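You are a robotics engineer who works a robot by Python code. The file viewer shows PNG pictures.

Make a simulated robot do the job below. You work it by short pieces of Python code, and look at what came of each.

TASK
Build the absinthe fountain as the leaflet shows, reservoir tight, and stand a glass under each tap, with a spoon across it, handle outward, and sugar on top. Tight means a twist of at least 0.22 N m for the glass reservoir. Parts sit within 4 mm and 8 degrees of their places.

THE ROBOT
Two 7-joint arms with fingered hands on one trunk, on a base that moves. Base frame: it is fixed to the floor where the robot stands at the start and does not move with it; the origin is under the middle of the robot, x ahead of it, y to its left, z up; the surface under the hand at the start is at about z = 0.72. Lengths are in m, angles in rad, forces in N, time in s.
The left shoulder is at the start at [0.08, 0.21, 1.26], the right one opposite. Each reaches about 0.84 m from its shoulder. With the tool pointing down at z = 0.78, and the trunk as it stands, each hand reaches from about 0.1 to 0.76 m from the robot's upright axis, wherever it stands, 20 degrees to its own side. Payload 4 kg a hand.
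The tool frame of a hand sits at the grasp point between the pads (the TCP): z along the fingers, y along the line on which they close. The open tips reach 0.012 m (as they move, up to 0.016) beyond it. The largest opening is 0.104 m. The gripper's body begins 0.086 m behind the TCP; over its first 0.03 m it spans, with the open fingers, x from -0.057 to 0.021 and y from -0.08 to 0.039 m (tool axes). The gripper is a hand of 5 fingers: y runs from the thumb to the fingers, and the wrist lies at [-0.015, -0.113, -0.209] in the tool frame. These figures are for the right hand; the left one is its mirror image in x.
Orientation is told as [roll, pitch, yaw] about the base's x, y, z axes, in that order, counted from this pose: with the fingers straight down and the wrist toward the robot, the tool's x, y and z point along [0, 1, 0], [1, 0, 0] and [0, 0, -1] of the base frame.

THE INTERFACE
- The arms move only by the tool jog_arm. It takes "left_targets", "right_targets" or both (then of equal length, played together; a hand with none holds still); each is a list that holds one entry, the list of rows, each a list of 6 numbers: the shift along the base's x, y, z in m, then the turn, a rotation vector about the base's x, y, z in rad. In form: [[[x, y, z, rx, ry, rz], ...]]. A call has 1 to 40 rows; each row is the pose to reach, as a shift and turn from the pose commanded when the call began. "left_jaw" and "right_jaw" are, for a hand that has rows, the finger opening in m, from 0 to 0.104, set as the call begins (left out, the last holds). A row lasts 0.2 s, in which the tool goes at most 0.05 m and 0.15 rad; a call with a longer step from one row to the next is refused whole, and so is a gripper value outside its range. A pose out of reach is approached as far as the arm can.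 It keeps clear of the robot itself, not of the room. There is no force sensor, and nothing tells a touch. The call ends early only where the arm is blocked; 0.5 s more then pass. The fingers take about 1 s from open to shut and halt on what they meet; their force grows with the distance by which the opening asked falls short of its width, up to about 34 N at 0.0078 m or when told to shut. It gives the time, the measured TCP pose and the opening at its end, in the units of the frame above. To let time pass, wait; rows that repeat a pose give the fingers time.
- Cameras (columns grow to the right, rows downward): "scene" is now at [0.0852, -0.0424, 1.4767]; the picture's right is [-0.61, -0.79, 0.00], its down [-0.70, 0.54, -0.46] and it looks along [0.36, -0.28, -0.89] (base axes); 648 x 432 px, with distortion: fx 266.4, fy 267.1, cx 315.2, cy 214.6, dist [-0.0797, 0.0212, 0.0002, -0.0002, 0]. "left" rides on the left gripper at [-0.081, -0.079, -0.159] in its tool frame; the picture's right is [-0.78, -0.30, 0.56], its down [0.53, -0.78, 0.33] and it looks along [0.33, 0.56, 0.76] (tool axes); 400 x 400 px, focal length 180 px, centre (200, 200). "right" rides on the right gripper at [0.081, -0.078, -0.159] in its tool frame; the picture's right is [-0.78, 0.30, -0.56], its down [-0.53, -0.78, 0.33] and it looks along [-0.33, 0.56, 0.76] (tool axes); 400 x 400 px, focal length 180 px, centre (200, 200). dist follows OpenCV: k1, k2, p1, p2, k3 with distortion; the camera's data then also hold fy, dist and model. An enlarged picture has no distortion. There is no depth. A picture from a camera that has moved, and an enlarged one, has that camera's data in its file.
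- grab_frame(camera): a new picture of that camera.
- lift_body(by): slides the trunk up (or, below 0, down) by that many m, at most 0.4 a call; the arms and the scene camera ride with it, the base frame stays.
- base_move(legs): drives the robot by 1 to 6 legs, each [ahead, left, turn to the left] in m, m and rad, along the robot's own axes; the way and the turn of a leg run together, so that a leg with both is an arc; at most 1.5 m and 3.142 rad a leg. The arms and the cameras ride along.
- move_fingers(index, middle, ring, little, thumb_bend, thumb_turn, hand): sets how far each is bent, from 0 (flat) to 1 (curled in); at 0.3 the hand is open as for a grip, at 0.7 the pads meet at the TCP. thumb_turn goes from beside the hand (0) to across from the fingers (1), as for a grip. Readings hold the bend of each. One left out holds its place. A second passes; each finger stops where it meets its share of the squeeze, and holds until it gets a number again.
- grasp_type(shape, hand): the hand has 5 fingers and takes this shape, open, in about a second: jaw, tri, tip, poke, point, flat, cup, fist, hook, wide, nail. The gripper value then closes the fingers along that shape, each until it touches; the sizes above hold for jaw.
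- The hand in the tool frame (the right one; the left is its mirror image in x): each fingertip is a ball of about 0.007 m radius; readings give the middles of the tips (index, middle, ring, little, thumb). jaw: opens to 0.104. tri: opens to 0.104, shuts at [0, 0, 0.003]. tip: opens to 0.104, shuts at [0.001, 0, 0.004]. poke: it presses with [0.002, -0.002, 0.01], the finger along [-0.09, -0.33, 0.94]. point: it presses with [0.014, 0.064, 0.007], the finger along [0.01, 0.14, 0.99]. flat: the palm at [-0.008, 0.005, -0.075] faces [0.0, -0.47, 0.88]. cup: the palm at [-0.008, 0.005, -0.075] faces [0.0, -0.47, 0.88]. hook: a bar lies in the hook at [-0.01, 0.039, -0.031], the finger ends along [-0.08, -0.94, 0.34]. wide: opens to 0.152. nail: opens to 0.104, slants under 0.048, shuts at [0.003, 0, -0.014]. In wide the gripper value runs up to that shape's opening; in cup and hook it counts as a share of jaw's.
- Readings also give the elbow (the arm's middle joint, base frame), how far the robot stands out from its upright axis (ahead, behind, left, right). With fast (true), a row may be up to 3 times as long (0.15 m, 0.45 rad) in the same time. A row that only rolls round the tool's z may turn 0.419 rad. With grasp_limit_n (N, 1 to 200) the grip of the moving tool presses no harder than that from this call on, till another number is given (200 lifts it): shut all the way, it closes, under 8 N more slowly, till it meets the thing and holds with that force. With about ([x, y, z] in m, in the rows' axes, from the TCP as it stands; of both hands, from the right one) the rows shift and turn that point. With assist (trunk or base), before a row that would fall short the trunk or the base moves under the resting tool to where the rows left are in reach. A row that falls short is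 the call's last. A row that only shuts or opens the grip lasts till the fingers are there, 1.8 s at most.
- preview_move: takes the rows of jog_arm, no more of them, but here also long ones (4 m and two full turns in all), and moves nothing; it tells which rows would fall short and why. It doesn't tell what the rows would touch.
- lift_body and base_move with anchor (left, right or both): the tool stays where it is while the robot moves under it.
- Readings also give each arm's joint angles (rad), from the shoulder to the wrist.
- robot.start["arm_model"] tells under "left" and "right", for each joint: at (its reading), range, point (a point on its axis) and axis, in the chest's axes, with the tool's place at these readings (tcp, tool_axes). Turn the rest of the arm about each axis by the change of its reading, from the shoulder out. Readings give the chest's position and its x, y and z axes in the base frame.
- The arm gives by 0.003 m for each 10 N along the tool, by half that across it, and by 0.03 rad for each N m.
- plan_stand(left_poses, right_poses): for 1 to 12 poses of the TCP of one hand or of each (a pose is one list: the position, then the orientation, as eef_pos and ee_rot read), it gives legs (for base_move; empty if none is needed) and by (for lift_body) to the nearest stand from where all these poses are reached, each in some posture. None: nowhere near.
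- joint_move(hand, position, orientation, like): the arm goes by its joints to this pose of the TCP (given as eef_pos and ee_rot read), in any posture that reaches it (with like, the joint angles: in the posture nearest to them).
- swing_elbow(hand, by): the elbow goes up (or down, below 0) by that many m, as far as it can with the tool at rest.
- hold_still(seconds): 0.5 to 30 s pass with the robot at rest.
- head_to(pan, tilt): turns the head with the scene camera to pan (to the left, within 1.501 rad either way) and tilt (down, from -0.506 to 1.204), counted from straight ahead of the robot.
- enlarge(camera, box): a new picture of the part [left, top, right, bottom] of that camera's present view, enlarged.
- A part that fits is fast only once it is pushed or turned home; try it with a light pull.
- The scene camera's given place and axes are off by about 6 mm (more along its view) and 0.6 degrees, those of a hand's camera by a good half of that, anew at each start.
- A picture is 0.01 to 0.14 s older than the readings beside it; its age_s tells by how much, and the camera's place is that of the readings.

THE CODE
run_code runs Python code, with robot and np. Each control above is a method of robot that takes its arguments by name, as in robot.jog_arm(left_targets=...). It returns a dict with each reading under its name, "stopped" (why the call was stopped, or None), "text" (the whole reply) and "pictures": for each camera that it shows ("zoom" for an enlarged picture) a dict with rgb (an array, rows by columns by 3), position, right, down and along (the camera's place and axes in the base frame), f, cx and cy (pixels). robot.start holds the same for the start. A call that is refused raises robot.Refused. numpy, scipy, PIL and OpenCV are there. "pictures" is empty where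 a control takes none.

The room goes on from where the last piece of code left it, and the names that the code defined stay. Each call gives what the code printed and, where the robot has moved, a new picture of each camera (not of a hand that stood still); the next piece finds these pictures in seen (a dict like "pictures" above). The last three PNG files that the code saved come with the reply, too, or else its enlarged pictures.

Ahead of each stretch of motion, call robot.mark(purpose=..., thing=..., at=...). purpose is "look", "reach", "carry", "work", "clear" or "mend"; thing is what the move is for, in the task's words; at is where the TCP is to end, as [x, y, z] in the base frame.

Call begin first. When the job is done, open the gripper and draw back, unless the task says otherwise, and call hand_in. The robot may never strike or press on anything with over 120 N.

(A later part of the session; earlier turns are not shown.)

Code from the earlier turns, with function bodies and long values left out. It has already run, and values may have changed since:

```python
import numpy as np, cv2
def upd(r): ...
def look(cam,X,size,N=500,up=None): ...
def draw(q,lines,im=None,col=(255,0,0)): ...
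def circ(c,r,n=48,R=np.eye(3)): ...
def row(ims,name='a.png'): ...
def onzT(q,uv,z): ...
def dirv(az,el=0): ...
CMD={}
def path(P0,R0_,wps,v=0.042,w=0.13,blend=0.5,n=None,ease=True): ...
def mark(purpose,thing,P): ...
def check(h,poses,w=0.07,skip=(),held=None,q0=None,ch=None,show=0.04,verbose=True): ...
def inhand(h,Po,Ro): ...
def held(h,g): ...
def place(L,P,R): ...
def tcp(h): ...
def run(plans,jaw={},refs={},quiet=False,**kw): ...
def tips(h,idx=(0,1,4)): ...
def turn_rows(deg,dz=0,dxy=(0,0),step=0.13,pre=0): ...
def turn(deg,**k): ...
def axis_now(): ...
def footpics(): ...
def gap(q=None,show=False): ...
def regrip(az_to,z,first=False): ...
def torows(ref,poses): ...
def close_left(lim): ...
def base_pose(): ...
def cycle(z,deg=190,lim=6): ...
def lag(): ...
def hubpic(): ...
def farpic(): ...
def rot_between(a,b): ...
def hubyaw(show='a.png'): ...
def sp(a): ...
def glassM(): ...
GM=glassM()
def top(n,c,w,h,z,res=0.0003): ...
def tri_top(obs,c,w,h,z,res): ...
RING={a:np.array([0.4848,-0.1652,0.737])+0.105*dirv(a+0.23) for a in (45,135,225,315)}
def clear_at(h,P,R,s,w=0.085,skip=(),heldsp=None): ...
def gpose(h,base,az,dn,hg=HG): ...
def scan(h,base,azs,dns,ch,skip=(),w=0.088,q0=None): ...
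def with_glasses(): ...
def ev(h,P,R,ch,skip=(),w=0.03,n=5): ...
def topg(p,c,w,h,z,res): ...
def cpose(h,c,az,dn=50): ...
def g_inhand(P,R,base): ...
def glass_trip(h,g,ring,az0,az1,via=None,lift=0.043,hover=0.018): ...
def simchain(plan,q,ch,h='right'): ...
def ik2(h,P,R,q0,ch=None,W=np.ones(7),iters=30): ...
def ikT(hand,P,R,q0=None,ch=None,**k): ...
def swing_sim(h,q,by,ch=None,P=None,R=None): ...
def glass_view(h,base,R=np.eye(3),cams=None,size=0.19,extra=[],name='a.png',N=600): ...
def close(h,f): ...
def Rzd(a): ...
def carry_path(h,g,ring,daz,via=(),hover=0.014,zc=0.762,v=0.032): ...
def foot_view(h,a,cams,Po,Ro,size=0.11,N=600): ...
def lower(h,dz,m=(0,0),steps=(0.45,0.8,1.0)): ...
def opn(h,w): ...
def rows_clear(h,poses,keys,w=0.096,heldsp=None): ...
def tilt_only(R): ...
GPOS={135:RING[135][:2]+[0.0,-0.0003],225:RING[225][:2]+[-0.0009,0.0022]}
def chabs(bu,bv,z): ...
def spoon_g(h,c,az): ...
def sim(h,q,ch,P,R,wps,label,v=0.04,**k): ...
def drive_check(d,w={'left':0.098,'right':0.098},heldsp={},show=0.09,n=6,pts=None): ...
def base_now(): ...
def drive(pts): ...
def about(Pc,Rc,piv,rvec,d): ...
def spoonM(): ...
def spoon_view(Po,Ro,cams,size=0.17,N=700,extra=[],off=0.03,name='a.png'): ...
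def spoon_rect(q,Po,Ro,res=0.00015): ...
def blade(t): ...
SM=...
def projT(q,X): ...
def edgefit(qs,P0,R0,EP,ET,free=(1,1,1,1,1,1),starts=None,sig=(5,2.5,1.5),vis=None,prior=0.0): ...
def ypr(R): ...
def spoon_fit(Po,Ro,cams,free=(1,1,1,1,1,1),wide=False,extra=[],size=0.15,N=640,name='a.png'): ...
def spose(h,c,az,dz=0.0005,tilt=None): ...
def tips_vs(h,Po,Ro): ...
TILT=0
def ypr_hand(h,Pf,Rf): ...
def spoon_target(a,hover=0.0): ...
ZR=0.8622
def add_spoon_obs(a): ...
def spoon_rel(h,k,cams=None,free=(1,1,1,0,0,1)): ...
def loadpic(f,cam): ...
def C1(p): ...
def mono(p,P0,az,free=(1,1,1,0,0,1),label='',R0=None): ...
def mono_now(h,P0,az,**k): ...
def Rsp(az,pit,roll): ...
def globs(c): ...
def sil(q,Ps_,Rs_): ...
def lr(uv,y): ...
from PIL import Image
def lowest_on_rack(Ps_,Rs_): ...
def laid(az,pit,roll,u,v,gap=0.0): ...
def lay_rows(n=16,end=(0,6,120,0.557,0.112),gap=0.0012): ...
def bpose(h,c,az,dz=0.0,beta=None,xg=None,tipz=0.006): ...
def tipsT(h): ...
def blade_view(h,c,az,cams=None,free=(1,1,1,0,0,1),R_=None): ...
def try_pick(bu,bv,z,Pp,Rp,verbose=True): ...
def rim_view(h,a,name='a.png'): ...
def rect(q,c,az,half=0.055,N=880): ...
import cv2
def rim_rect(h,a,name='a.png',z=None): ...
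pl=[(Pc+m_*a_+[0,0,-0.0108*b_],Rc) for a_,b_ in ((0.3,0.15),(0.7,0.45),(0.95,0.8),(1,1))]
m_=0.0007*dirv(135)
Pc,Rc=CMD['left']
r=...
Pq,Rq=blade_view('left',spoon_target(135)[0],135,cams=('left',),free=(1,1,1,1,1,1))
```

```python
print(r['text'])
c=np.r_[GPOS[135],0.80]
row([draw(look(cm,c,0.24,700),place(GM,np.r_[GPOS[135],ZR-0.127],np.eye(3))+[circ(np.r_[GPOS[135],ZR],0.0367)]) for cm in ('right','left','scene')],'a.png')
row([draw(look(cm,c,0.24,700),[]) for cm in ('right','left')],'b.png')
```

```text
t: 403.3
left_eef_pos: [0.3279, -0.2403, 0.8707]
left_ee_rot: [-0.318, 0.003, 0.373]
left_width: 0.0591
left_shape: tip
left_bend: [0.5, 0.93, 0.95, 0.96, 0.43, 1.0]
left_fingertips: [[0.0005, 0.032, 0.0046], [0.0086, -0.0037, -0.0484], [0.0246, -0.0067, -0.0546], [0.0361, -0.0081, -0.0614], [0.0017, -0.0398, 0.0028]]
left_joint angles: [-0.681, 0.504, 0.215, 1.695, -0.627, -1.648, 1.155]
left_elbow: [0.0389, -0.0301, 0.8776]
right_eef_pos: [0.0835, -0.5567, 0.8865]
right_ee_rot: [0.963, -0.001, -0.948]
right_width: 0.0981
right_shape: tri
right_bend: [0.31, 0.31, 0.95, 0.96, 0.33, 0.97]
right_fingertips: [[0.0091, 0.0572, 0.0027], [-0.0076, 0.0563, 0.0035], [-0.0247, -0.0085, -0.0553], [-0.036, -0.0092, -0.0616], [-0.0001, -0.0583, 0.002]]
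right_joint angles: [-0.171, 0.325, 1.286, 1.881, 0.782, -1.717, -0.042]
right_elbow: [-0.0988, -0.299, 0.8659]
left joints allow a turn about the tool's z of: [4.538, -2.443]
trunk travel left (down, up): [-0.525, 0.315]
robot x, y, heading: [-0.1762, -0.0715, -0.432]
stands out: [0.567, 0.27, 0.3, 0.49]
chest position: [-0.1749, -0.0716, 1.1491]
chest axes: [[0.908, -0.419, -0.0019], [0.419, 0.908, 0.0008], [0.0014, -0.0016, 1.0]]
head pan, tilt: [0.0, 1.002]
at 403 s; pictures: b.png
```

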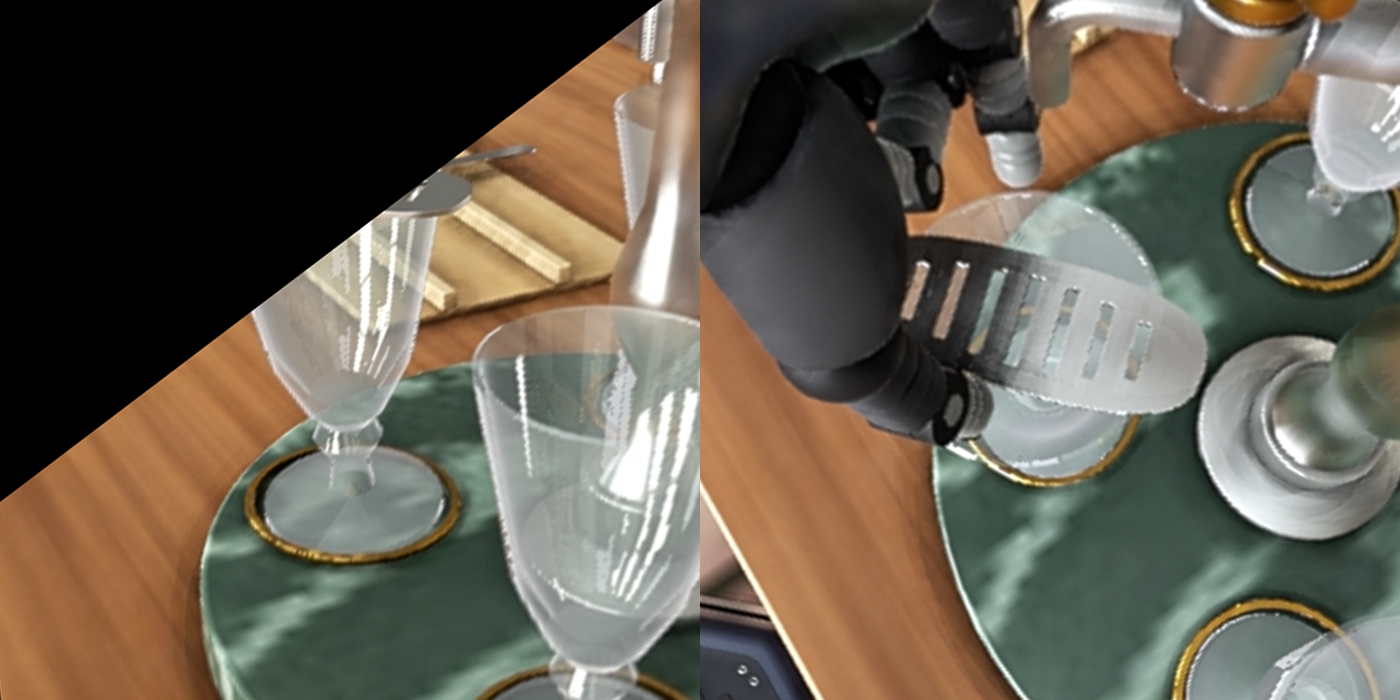

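```python
c=np.r_[RING[135][:2],0.7375]; print(RING[135], ZR-0.127)
ims=[]
for cm in ('left','right'):
    q=look(cm,c,0.12,900); im=rect(q,c,135,half=0.05,N=800).copy(); k=800/0.1
    cv2.circle(im,(400,400),int(0.032*k),(255,0,0),1,cv2.LINE_AA); cv2.drawMarker(im,(400,400),(255,0,0)); ims.append(im)
Image.fromarray(np.hstack(ims)).save('a.png')
```

```text
[ 0.4103 -0.0913  0.737 ] 0.7352
at 403 s; pictures: a.png
```

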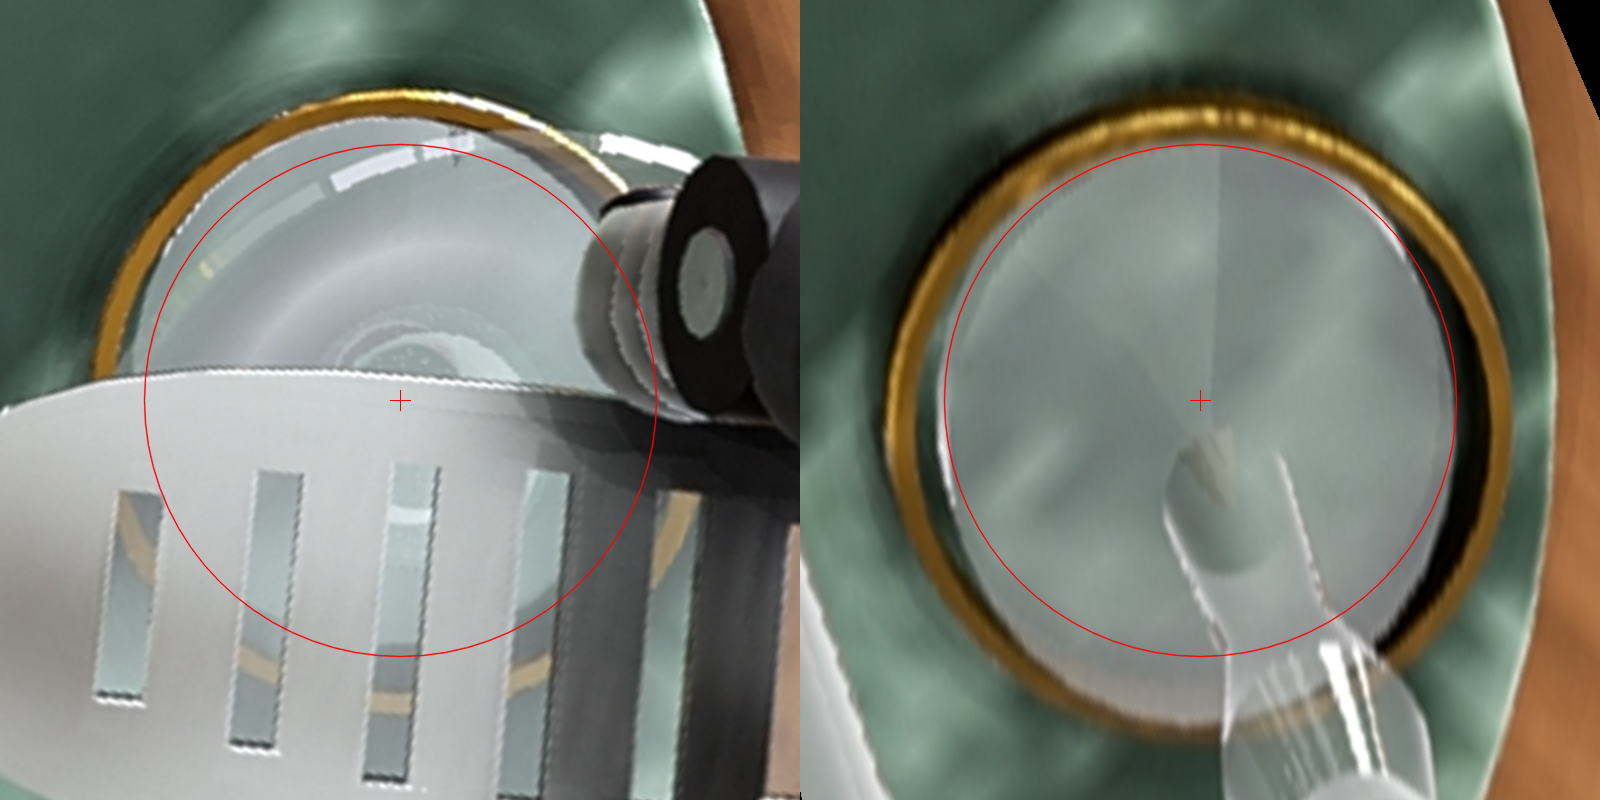

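```python
Pc,Rc=CMD['left']; m_=-0.0045*dirv(135)-0.0092*dirv(225)+[0,0,0.0008]
mark('mend','glass',Pc+m_)
r=run({'left':[(Pc+m_*s,Rc) for s in (0.1,0.27,0.47,0.67,0.84,0.95,1.0)]},refs={'left':CMD['left']})
print(np.array(r['left_fingertips'])[[0,4]])
rim_rect('left',135)
def foot_rect(a,cams,name='b.png'):
    c=np.r_[RING[a][:2],0.7375]; ims=[]
    for cm in cams:
        q=look(cm,c,0.12,900); im=rect(q,c,a,half=0.05,N=800).copy(); k=800/0.1
        cv2.circle(im,(400,400),int(0.032*k),(255,0,0),1,cv2.LINE_AA); cv2.drawMarker(im,(400,400),(255,0,0)); ims.append(im)
    Image.fromarray(np.hstack(ims)).save(name)
foot_rect(135,('left','right'))
```

```text
t 405.1 left [ 0.4093 -0.0773  0.8726] w 0.0464 err mm [0.1 0.8 0.9] deg [ 0.3 -0.2  0.1] q [-0.66  0.52  0.22  1.67 -0.62 -1.63  1.14]
[[ 0.0003  0.0301  0.0046]
 [ 0.0007 -0.0304  0.003 ]]
at 405 s; pictures: scene, left, a.png, b.png
```

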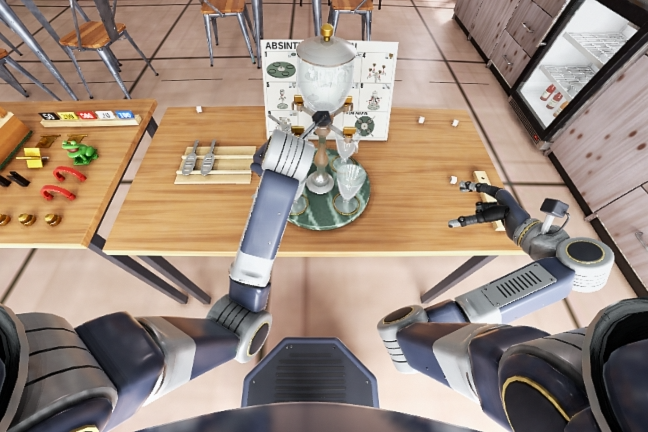

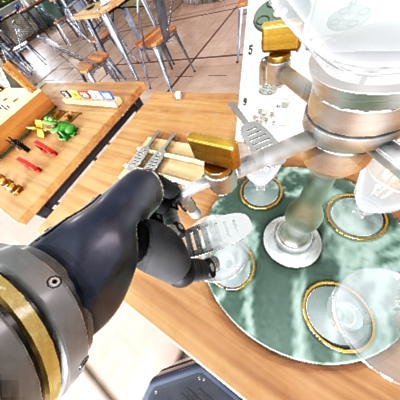

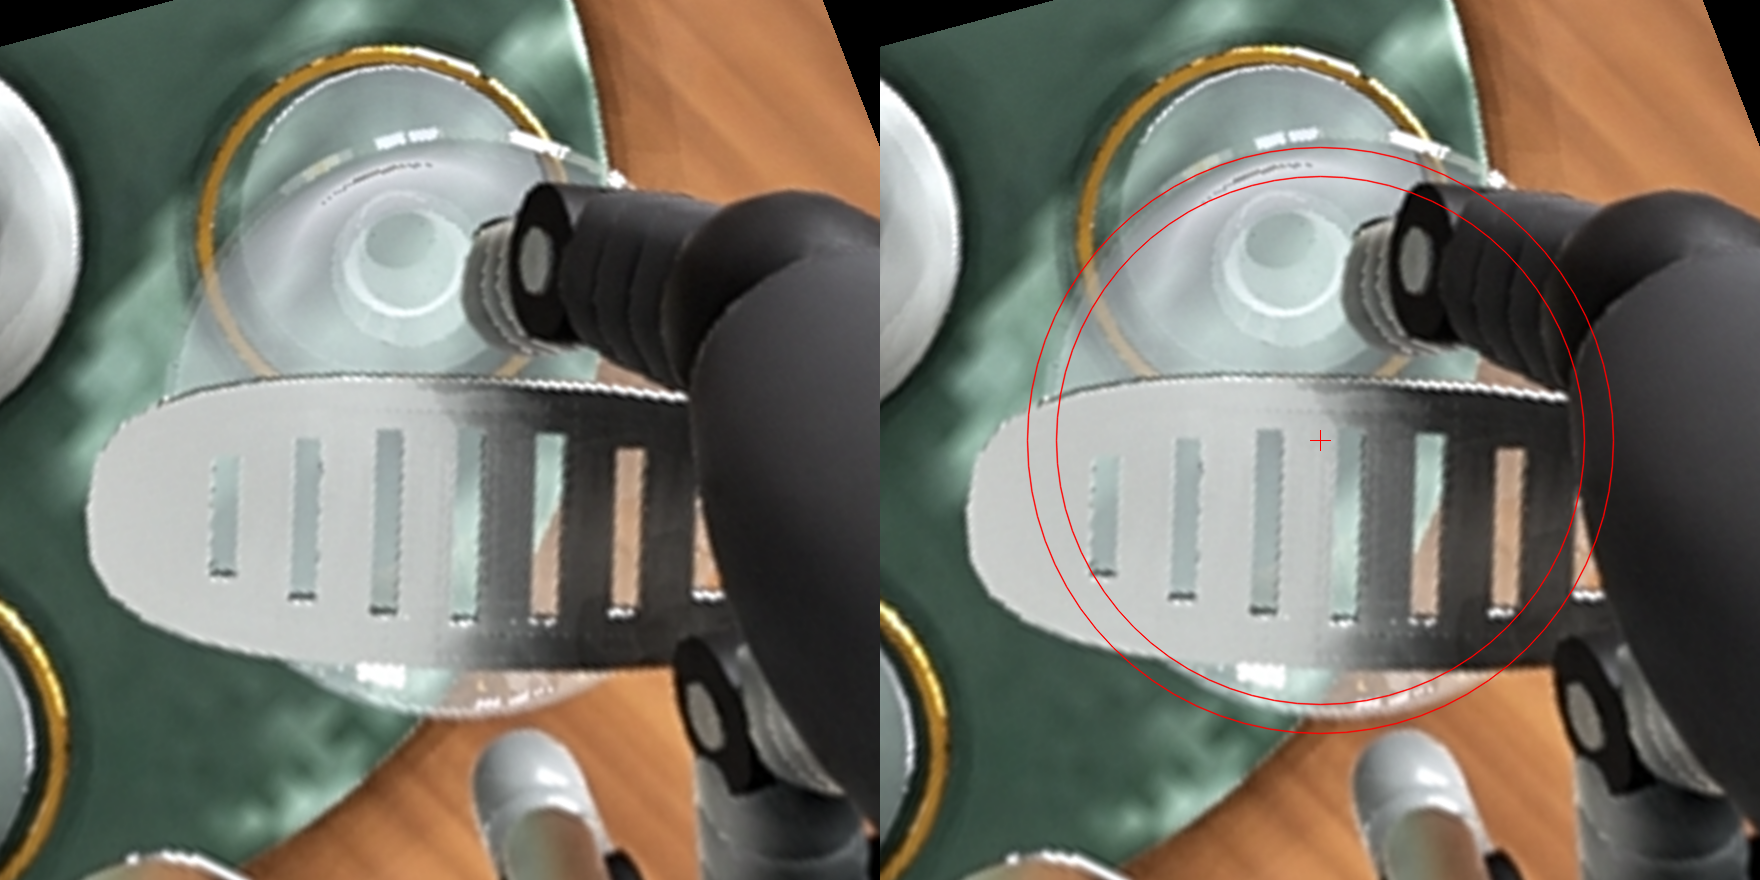

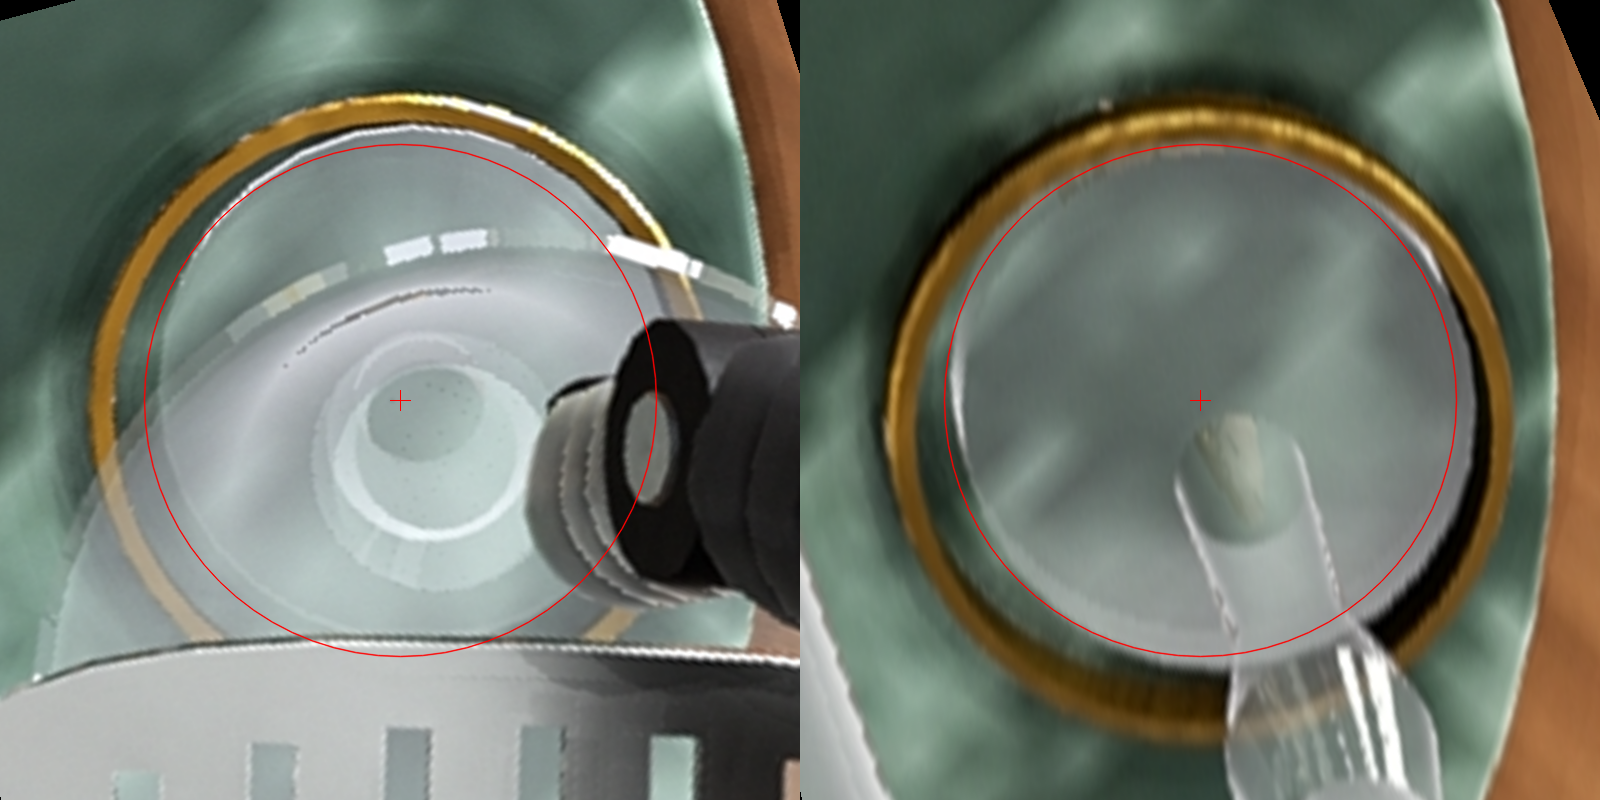

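```python
c0_=spoon_target(135)[0]+0.003*dirv(135)-0.0096*dirv(225)
Pq,Rq=blade_view('left',c0_,133,cams=('left',),free=(1,1,0,0,0,1)); print(np.round(Rzd(135).T@(Pq-spoon_target(135)[0])*1e3,1))
cS=Pq.copy(); azS=ypr(Rq)[0]; print(TILT,azS)
Pg_,Rg_=spose('left',cS,azS,dz=0.002,tilt=0)
Pc,Rc=CMD['left']
pl=path(Pc,Rc,[(Pc+0.005*dirv(135)+[0,0,0.014],None),(Pg_+[0,0,0.024],Rg_)],v=0.018,w=0.1)
check('left',pl,w=0.046,show=0.02)
for Ph,Rh in pl: print(np.round(Rzd(135).T@(Ph-spoon_target(135)[0])*1e3,1),end=' ')
```

```text
edgefit score 0.59 dP mm [0.2 0.2 0. ]
spoon [ 0.4151 -0.0823  0.8647] yaw,handle-up,roll [132.6   0.    0. ]
tips in spoon axes mm [[8.2, -29.2, 3.3], [5.6, 31.2, 4.9]] mid [6.9 1.  4.1]
[ 3.  -9.8  0. ]
0 132.6
left 7 rows; ik err 0.000 max dq 0.07 marg 0.11 | end q=[-0.61  0.61  0.16  1.66 -0.74 -1.89  0.83] ep=0.000 er=0.00 marg=0.11 elbow=[ 0.08 -0.02  0.89] wrist=[ 0.28 -0.1   1.1 ]
   near: ['G135/hand -1mm r0 s16', 'arm135/hand 13mm r0 s20', 'spout135/hand 18mm r0 s20']
[11.3 -8.6 10.2] [16.5 -8.8 17. ] [27.8 -9.6 21.8] [ 41.4 -10.6  23.5] [ 54.9 -11.6  24.8] [ 63.9 -12.3  25.7] [ 66.9 -12.5  26. ]
at 405 s; pictures: b.png
```

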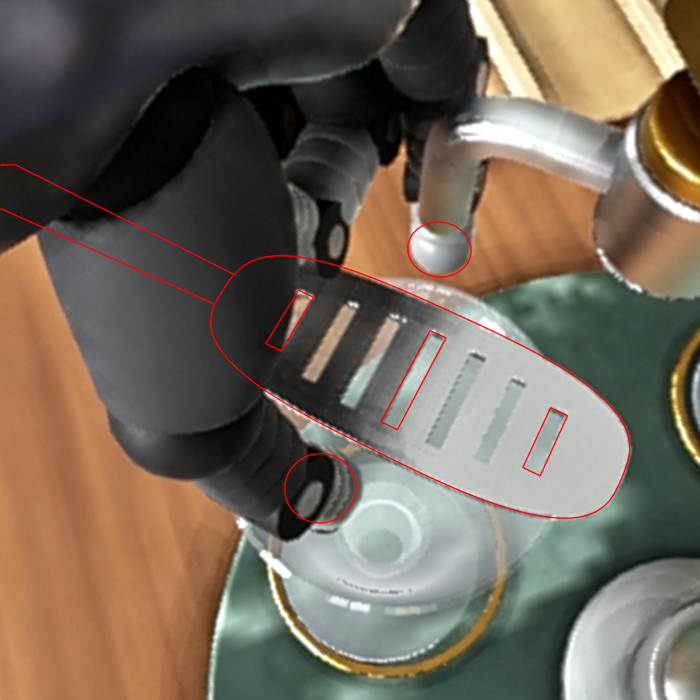

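```python
pl=[(Pc+0.001*dirv(135)+[0,0,0.004],Rc)]+path(Pc+0.001*dirv(135)+[0,0,0.004],Rc,[(Pc+0.006*dirv(135)+[0,0,0.016],None),(Pg_+[0,0,0.022],Rg_)],v=0.018,w=0.1)[1:]
mark('mend','spoon',Pg_)
r=run({'left':pl},refs={'left':CMD['left']})
r=upd(robot.grasp_type(shape='tri',hand='left'))
Pq,Rq=blade_view('left',cS,azS,cams=('left',),free=(1,1,0,0,0,1)); print(np.round(Rzd(135).T@(Pq-spoon_target(135)[0])*1e3,1))
rim_rect('left',135)
```

```text
t 406.7 left [ 0.3724 -0.0345  0.8884] w 0.0464 err mm [ 0.7  0.7 -0.3] deg [ 0.  -0.  -0.2] q [-0.61  0.6   0.16  1.68 -0.73 -1.89  0.83]
edgefit score 0.66 dP mm [-0.1 -0.2  0. ]
spoon [ 0.4149 -0.0825  0.8647] yaw,handle-up,roll [133.3   0.    0. ]
tips in spoon axes mm [[54.6, -60.0, 21.0], [64.7, 55.7, 21.7]] mid [59.7 -2.1 21.4]
[ 3.  -9.6  0. ]
at 408 s; pictures: scene, left, b.png, a.png
```

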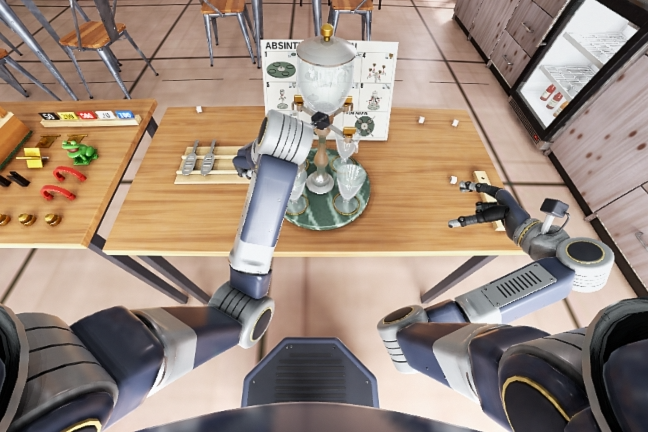

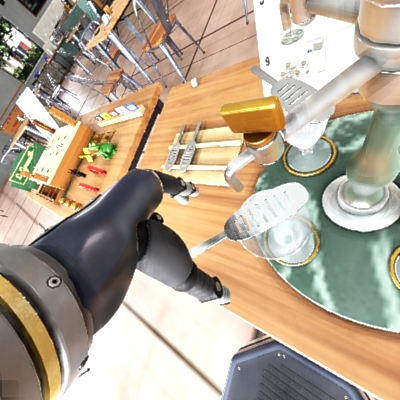

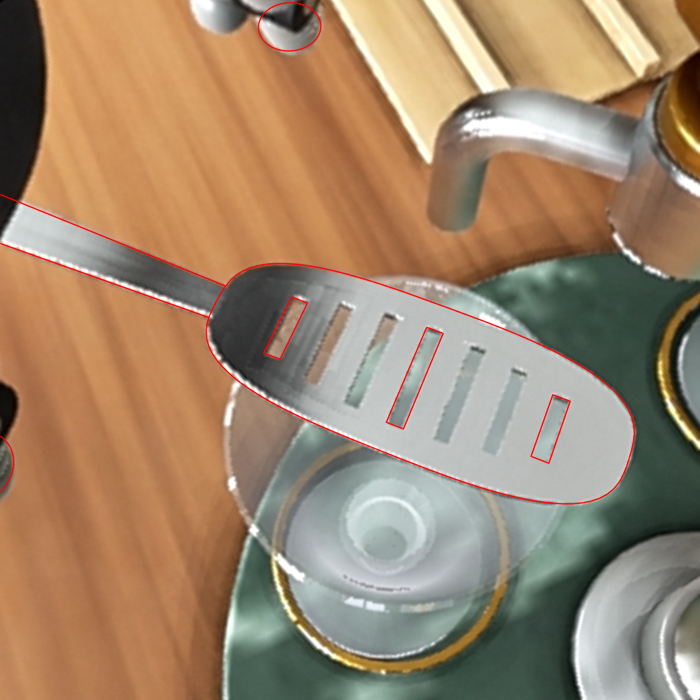

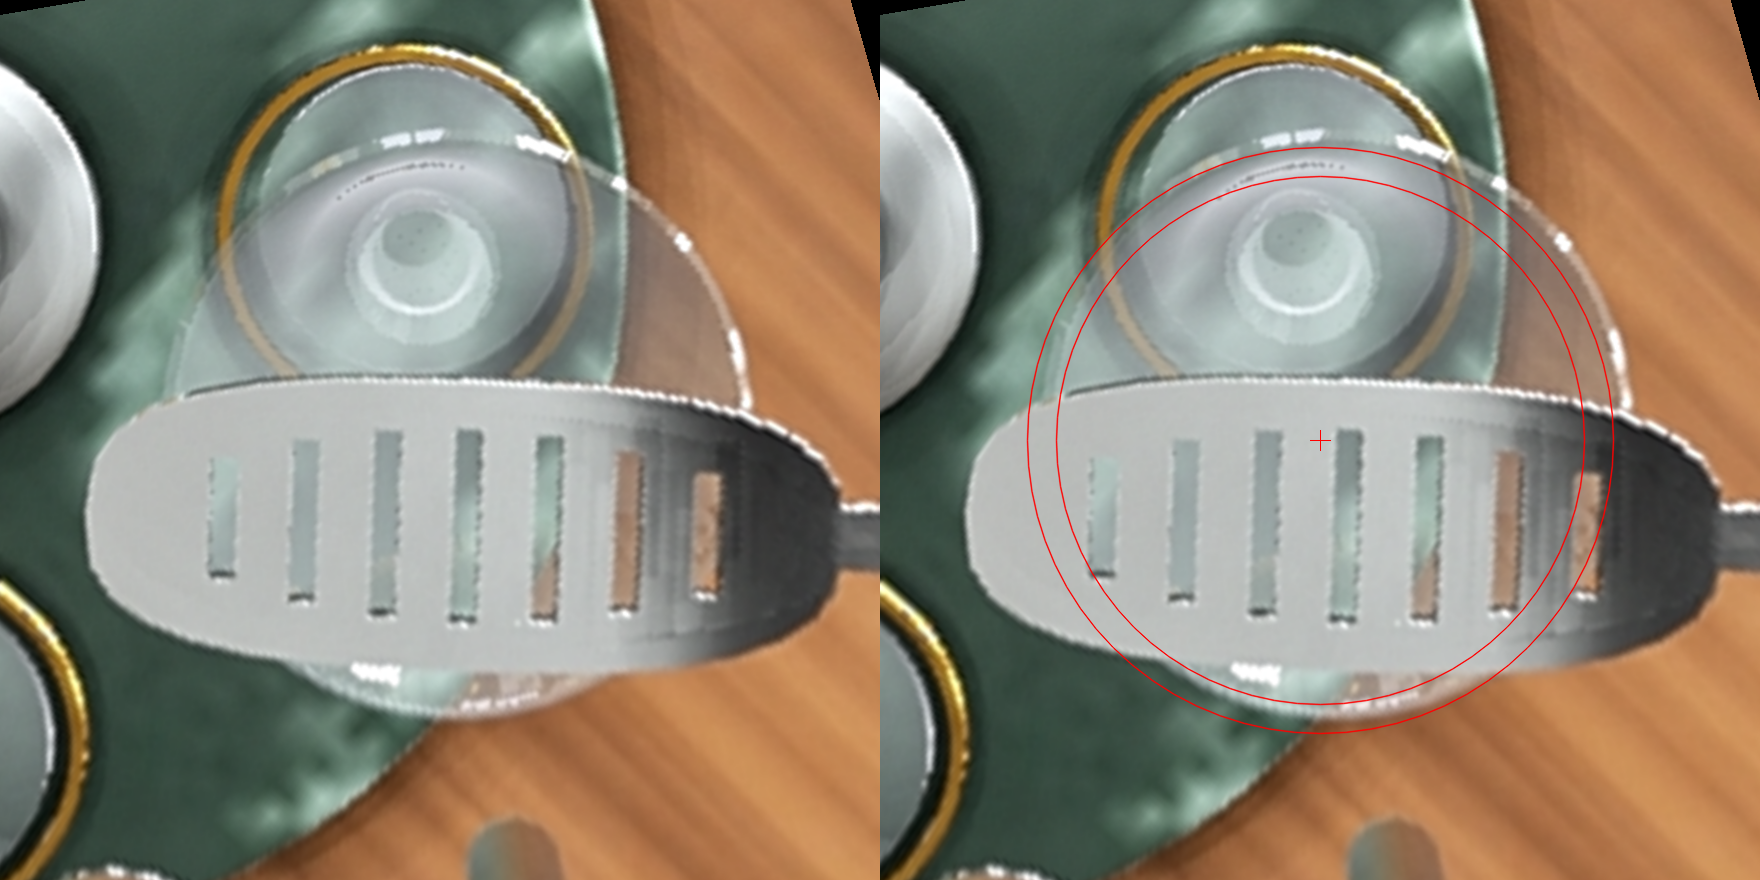

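```python
cS=Pq.copy(); azS=ypr(Rq)[0]
Pg_,Rg_=spose('left',cS,azS,dz=0.002,tilt=0)
Pc,Rc=CMD['left']; Pn_,Rn_=tcp('left'); Pg_=Pg_-(Pn_-Pc)*0.7
pl=[(Pc+(Pg_-Pc)*s,Rg_) for s in (0.05,0.2,0.45,0.72,0.92,1.0)]
r=run({'left':pl},jaw={'left':0.026},refs={'left':CMD['left']})
Pq,Rq=blade_view('left',cS,azS,cams=('left',),free=(1,1,1,0,0,1))
print(np.round((tipsT('left')[[0,1,4]]-Pq)@Rq*1e3,1), np.round((tcp('left')[0]-Pq)@Rq*1e3,1))
```

```text
t 409.6 left [ 0.3697 -0.0355  0.8673] w 0.0277 err mm [-0.7  0.9  0.4] deg [ 0. -0. -0.] q [-0.62  0.55  0.17  1.66 -0.72 -1.86  0.88]
edgefit score 0.63 dP mm [-0.2 -0.1  0.3]
spoon [ 0.4147 -0.0826  0.865 ] yaw,handle-up,roll [133.4   0.    0. ]
tips in spoon axes mm [[57.1, -19.4, -2.1], [64.9, 21.5, -0.8]] mid [61.   1.  -1.5]
[[ 57.1 -19.4  -2.1]
 [ 73.9 -19.4  -1.6]
 [ 64.9  21.5  -0.8]] [65.1  0.4  2.3]
at 410 s; pictures: scene, left, b.png
```

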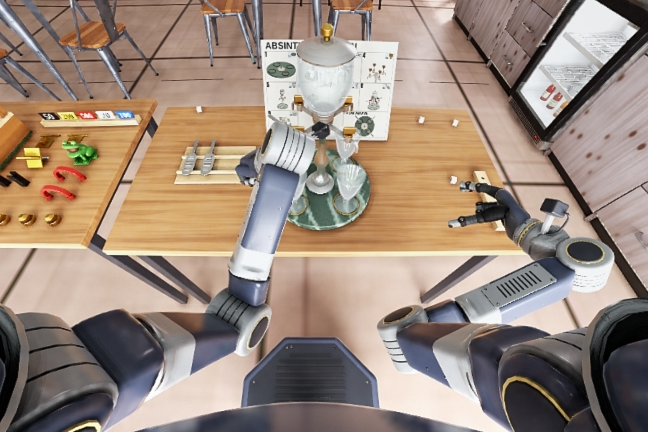

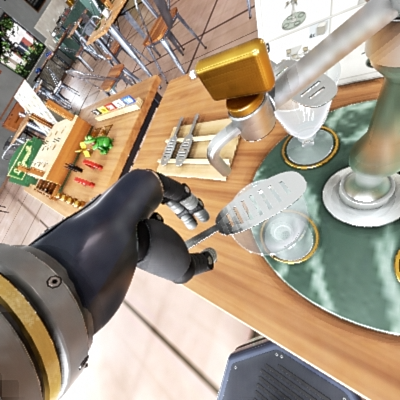

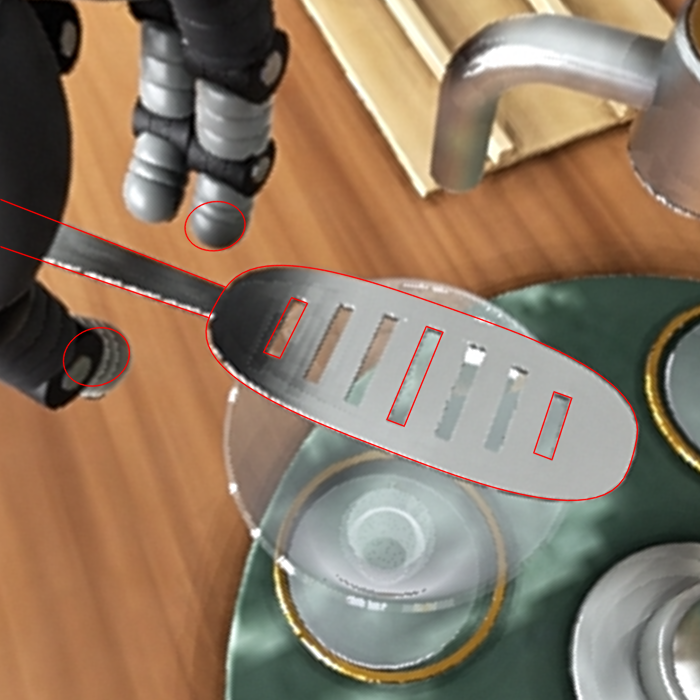

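```python
r=close('left',8)
Pq,Rq=blade_view('left',Pq,azS,cams=('left',),free=(1,1,1,1,1,1)); print(np.round(Rzd(135).T@(Pq-spoon_target(135)[0])*1e3,1))
rim_rect('left',135)
```

```text
t 410.9 left [ 0.3697 -0.0356  0.8675] w 0.0055 err mm [-0.7  0.8  0.7] deg [ 0. -0. -0.] q [-0.62  0.55  0.17  1.66 -0.72 -1.86  0.88]
[[-0.0088  0.0079  0.0039]
 [ 0.0091  0.0102  0.0045]
 [-0.0007 -0.0112  0.0028]]
edgefit score 0.64 dP mm [-5.  -4.  -0.3]
spoon [ 0.4097 -0.0867  0.8647] yaw,handle-up,roll [128.9  -1.9   0.4]
tips in spoon axes mm [[56.7, -9.5, 0.9], [63.3, 10.2, 2.0]] mid [60.   0.4  1.5]
[ 3.7 -3.   0. ]
at 411 s; pictures: scene, left, b.png, a.png
```

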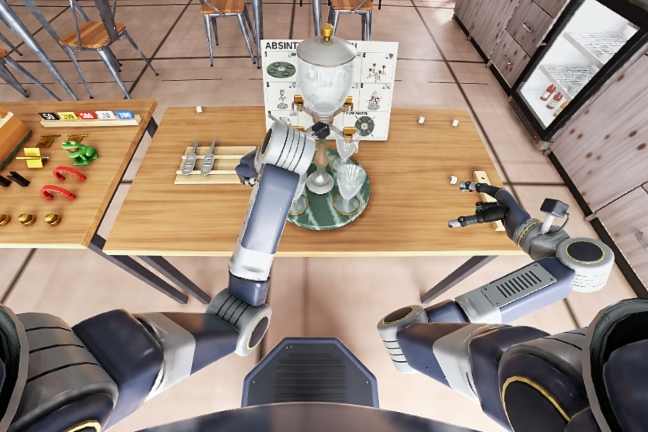

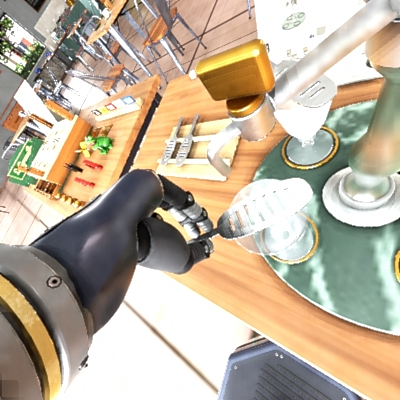

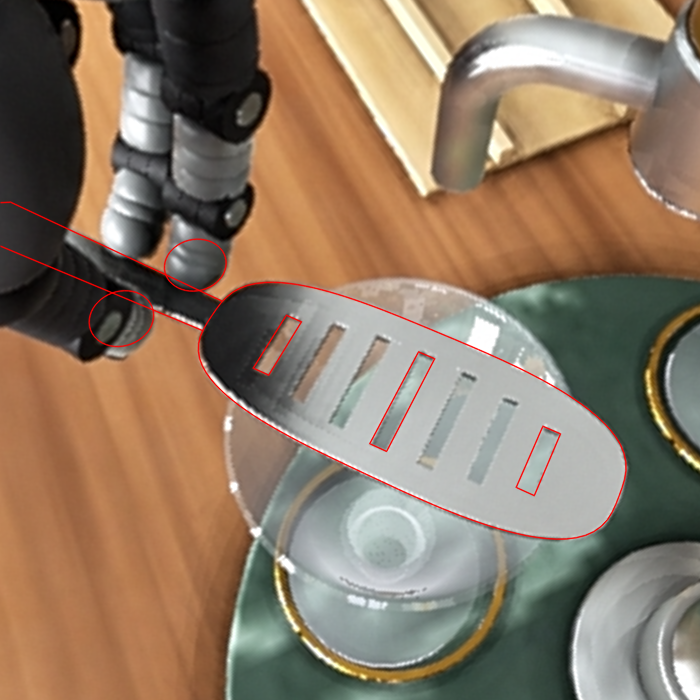

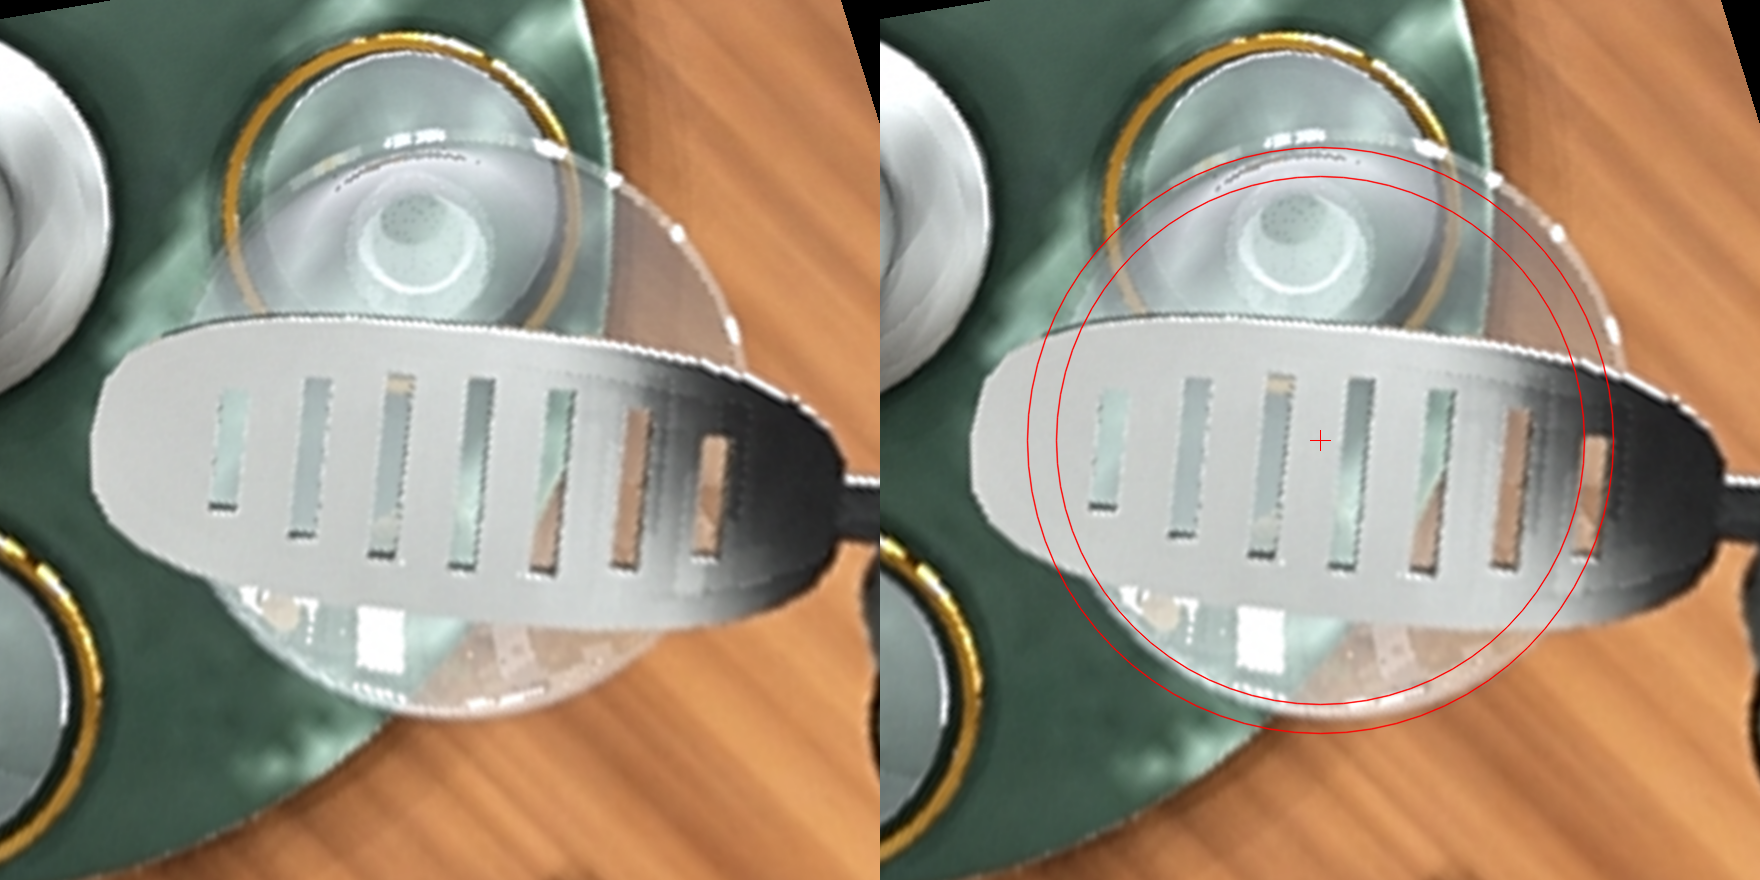

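```python
gS=inhand('left',Pq,Rq)
tg_=spoon_target(135)[0]+0.0016*dirv(135)+0.0014*dirv(225)
Pc,Rc=CMD['left']; d_=tg_-Pq; d_[2]=0
pl=[]
for s,sz_ in ((0.03,0.6),(0.2,1),(0.45,1),(0.72,1),(0.92,1),(1,1)):
    pl.append(about(Pc,Rc,Pq,np.array([0,0,np.radians(6.3)*s]),d_*s+[0,0,0.0016*sz_]))
mark('mend','spoon',pl[-1][0])
r=run({'left':pl},refs={'left':CMD['left']})
Pq,Rq=held('left',gS)
Pq,Rq=blade_view('left',Pq,0,R_=Rq,cams=('left',),free=(1,1,1,1,1,1)); print(np.round(Rzd(135).T@(Pq-spoon_target(135)[0])*1e3,1))
rim_rect('left',135)
```

```text
t 412.6 left [ 0.3634 -0.0446  0.8677] w 0.0 err mm [-0.1  1.  -0.8] deg [ 0.3  0.1 -0.1] q [-0.65  0.58  0.16  1.61 -0.78 -1.92  0.99]
edgefit score 0.16 dP mm [-2.2  0.6 -1.6]
spoon [ 0.4065 -0.0905  0.863 ] yaw,handle-up,roll [133.8  -4.5  -0.4]
tips in spoon axes mm [[54.7, -4.7, 5.3], [62.0, 3.8, 7.4]] mid [58.3 -0.4  6.4]
[ 3.3  2.  -1.7]
at 413 s; pictures: scene, left, b.png, a.png
```

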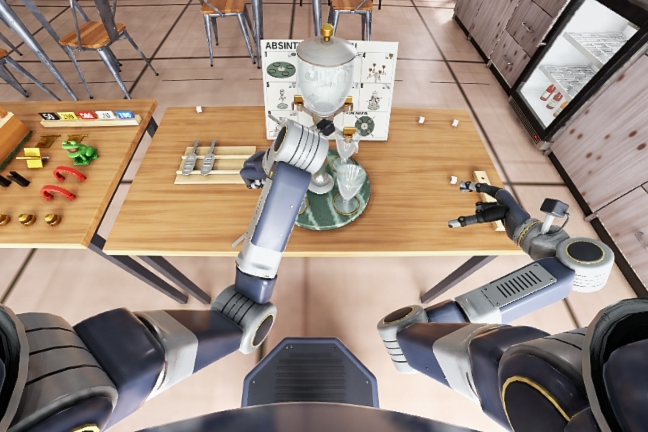

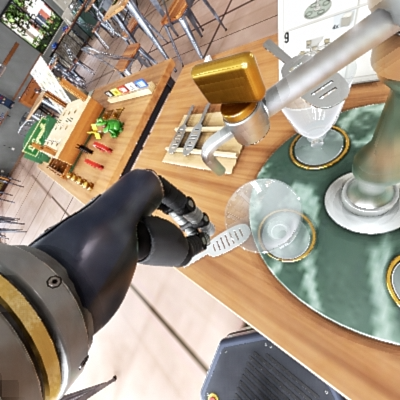

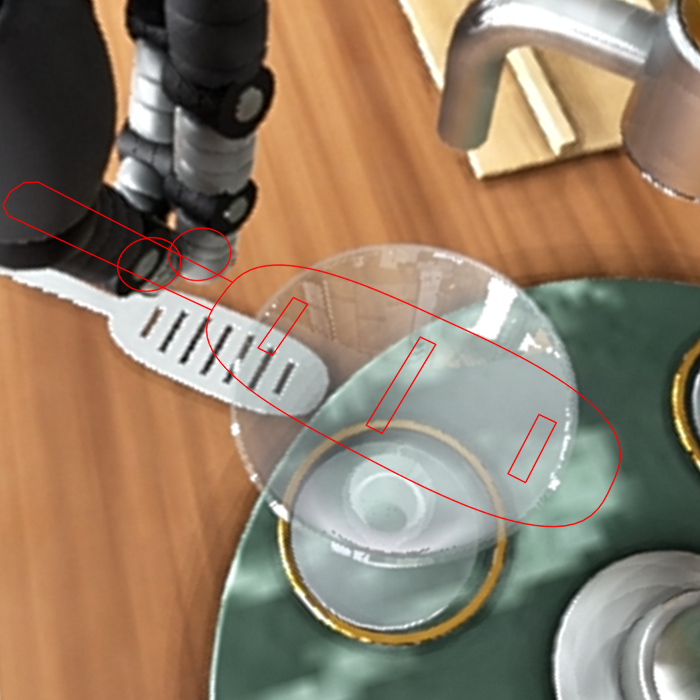

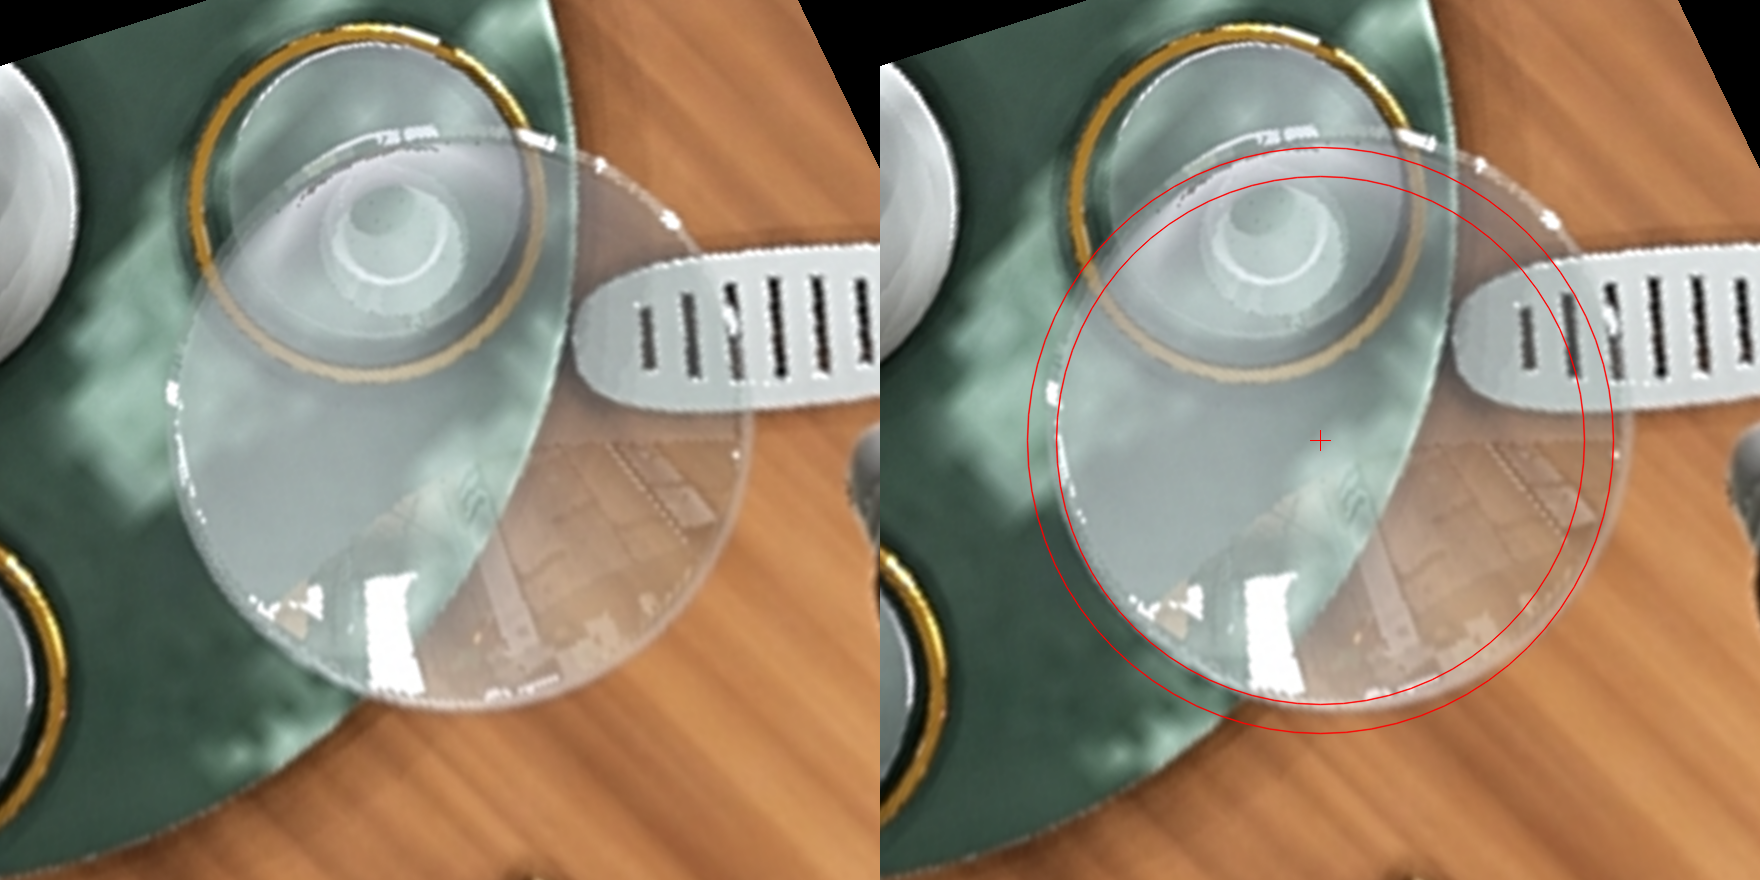

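```python
q=look('left',np.array([0.35,-0.03,0.722]),0.26,800); q2=look('scene',np.array([0.33,-0.01,0.722]),0.26,800); q3=look('right',np.array([0.33,-0.01,0.722]),0.26,800)
def gridl(z=0.7195):
    return [np.array([[u_,-0.12,z],[u_,0.12,z]]) for u_ in (0.265,)]
row([draw(x_,gridl()) for x_ in (q,q2,q3)],'a.png')
Pq,Rq,qq=spoon_fit(np.array([0.355,-0.035,0.722]),Rzd(139),('left',),free=(1,1,0,0,0,1),wide=True,size=0.2,N=800,name='b.png')
```

```text
edgefit score 0.19 dP mm [-3.3  0.5  0. ]
spoon [ 0.3517 -0.0345  0.722 ] yaw,handle-up,roll [141.7   0.    0. ]
at 413 s; pictures: b.png
```

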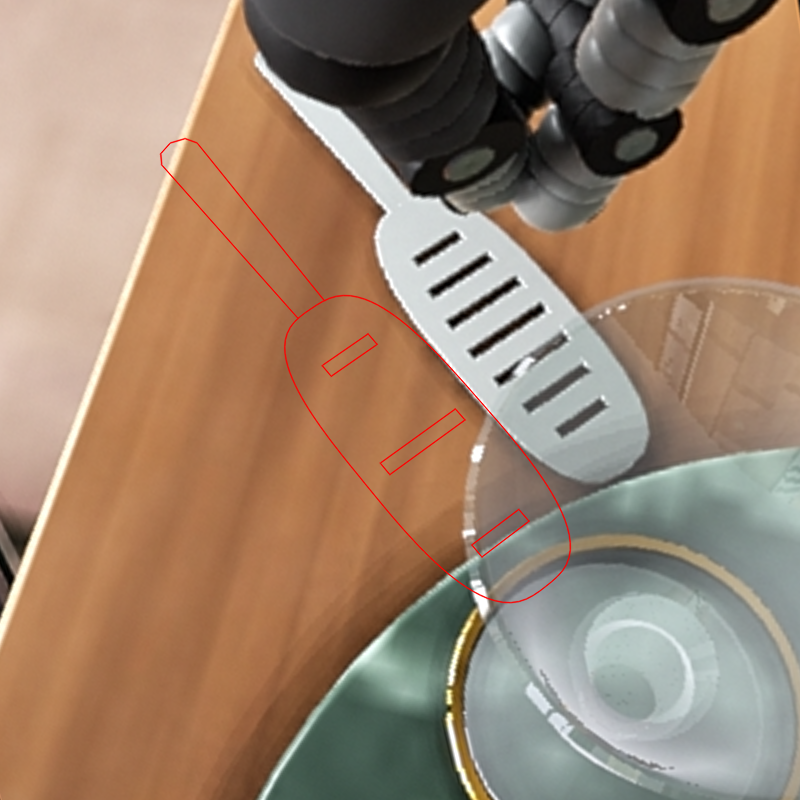

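```python
c_=onzT(qq[0],(513,337),0.722); e_=onzT(qq[0],(270,58),0.722); print(c_,e_); az_=np.degrees(np.arctan2(*(e_-c_)[[1,0]]))
Pq,Rq,qq=spoon_fit(np.array(c_),Rzd(az_),('left',),free=(1,1,0,0,0,1),size=0.2,N=800,name='b.png')
cT=Pq.copy(); azT=ypr(Rq)[0]; print('handle end',(Pq+Rq@[0.1115,0,0]).round(4))
q2=look('scene',np.array([0.33,0.02,0.722]),0.26,800); q3=look('left',np.array([0.33,0.02,0.722]),0.3,800)
row([draw(x_,gridl()+place(SM,Pq,Rq)) for x_ in (q2,q3)],'a.png')
```

```text
[ 0.3675 -0.0012  0.722 ] [0.2828 0.0684 0.722 ]
edgefit score 0.56 dP mm [-0.2 -0.1  0. ]
spoon [ 0.3672 -0.0012  0.722 ] yaw,handle-up,roll [140.   0.   0.]
handle end [0.2819 0.0705 0.722 ]
at 413 s; pictures: b.png, a.png
```

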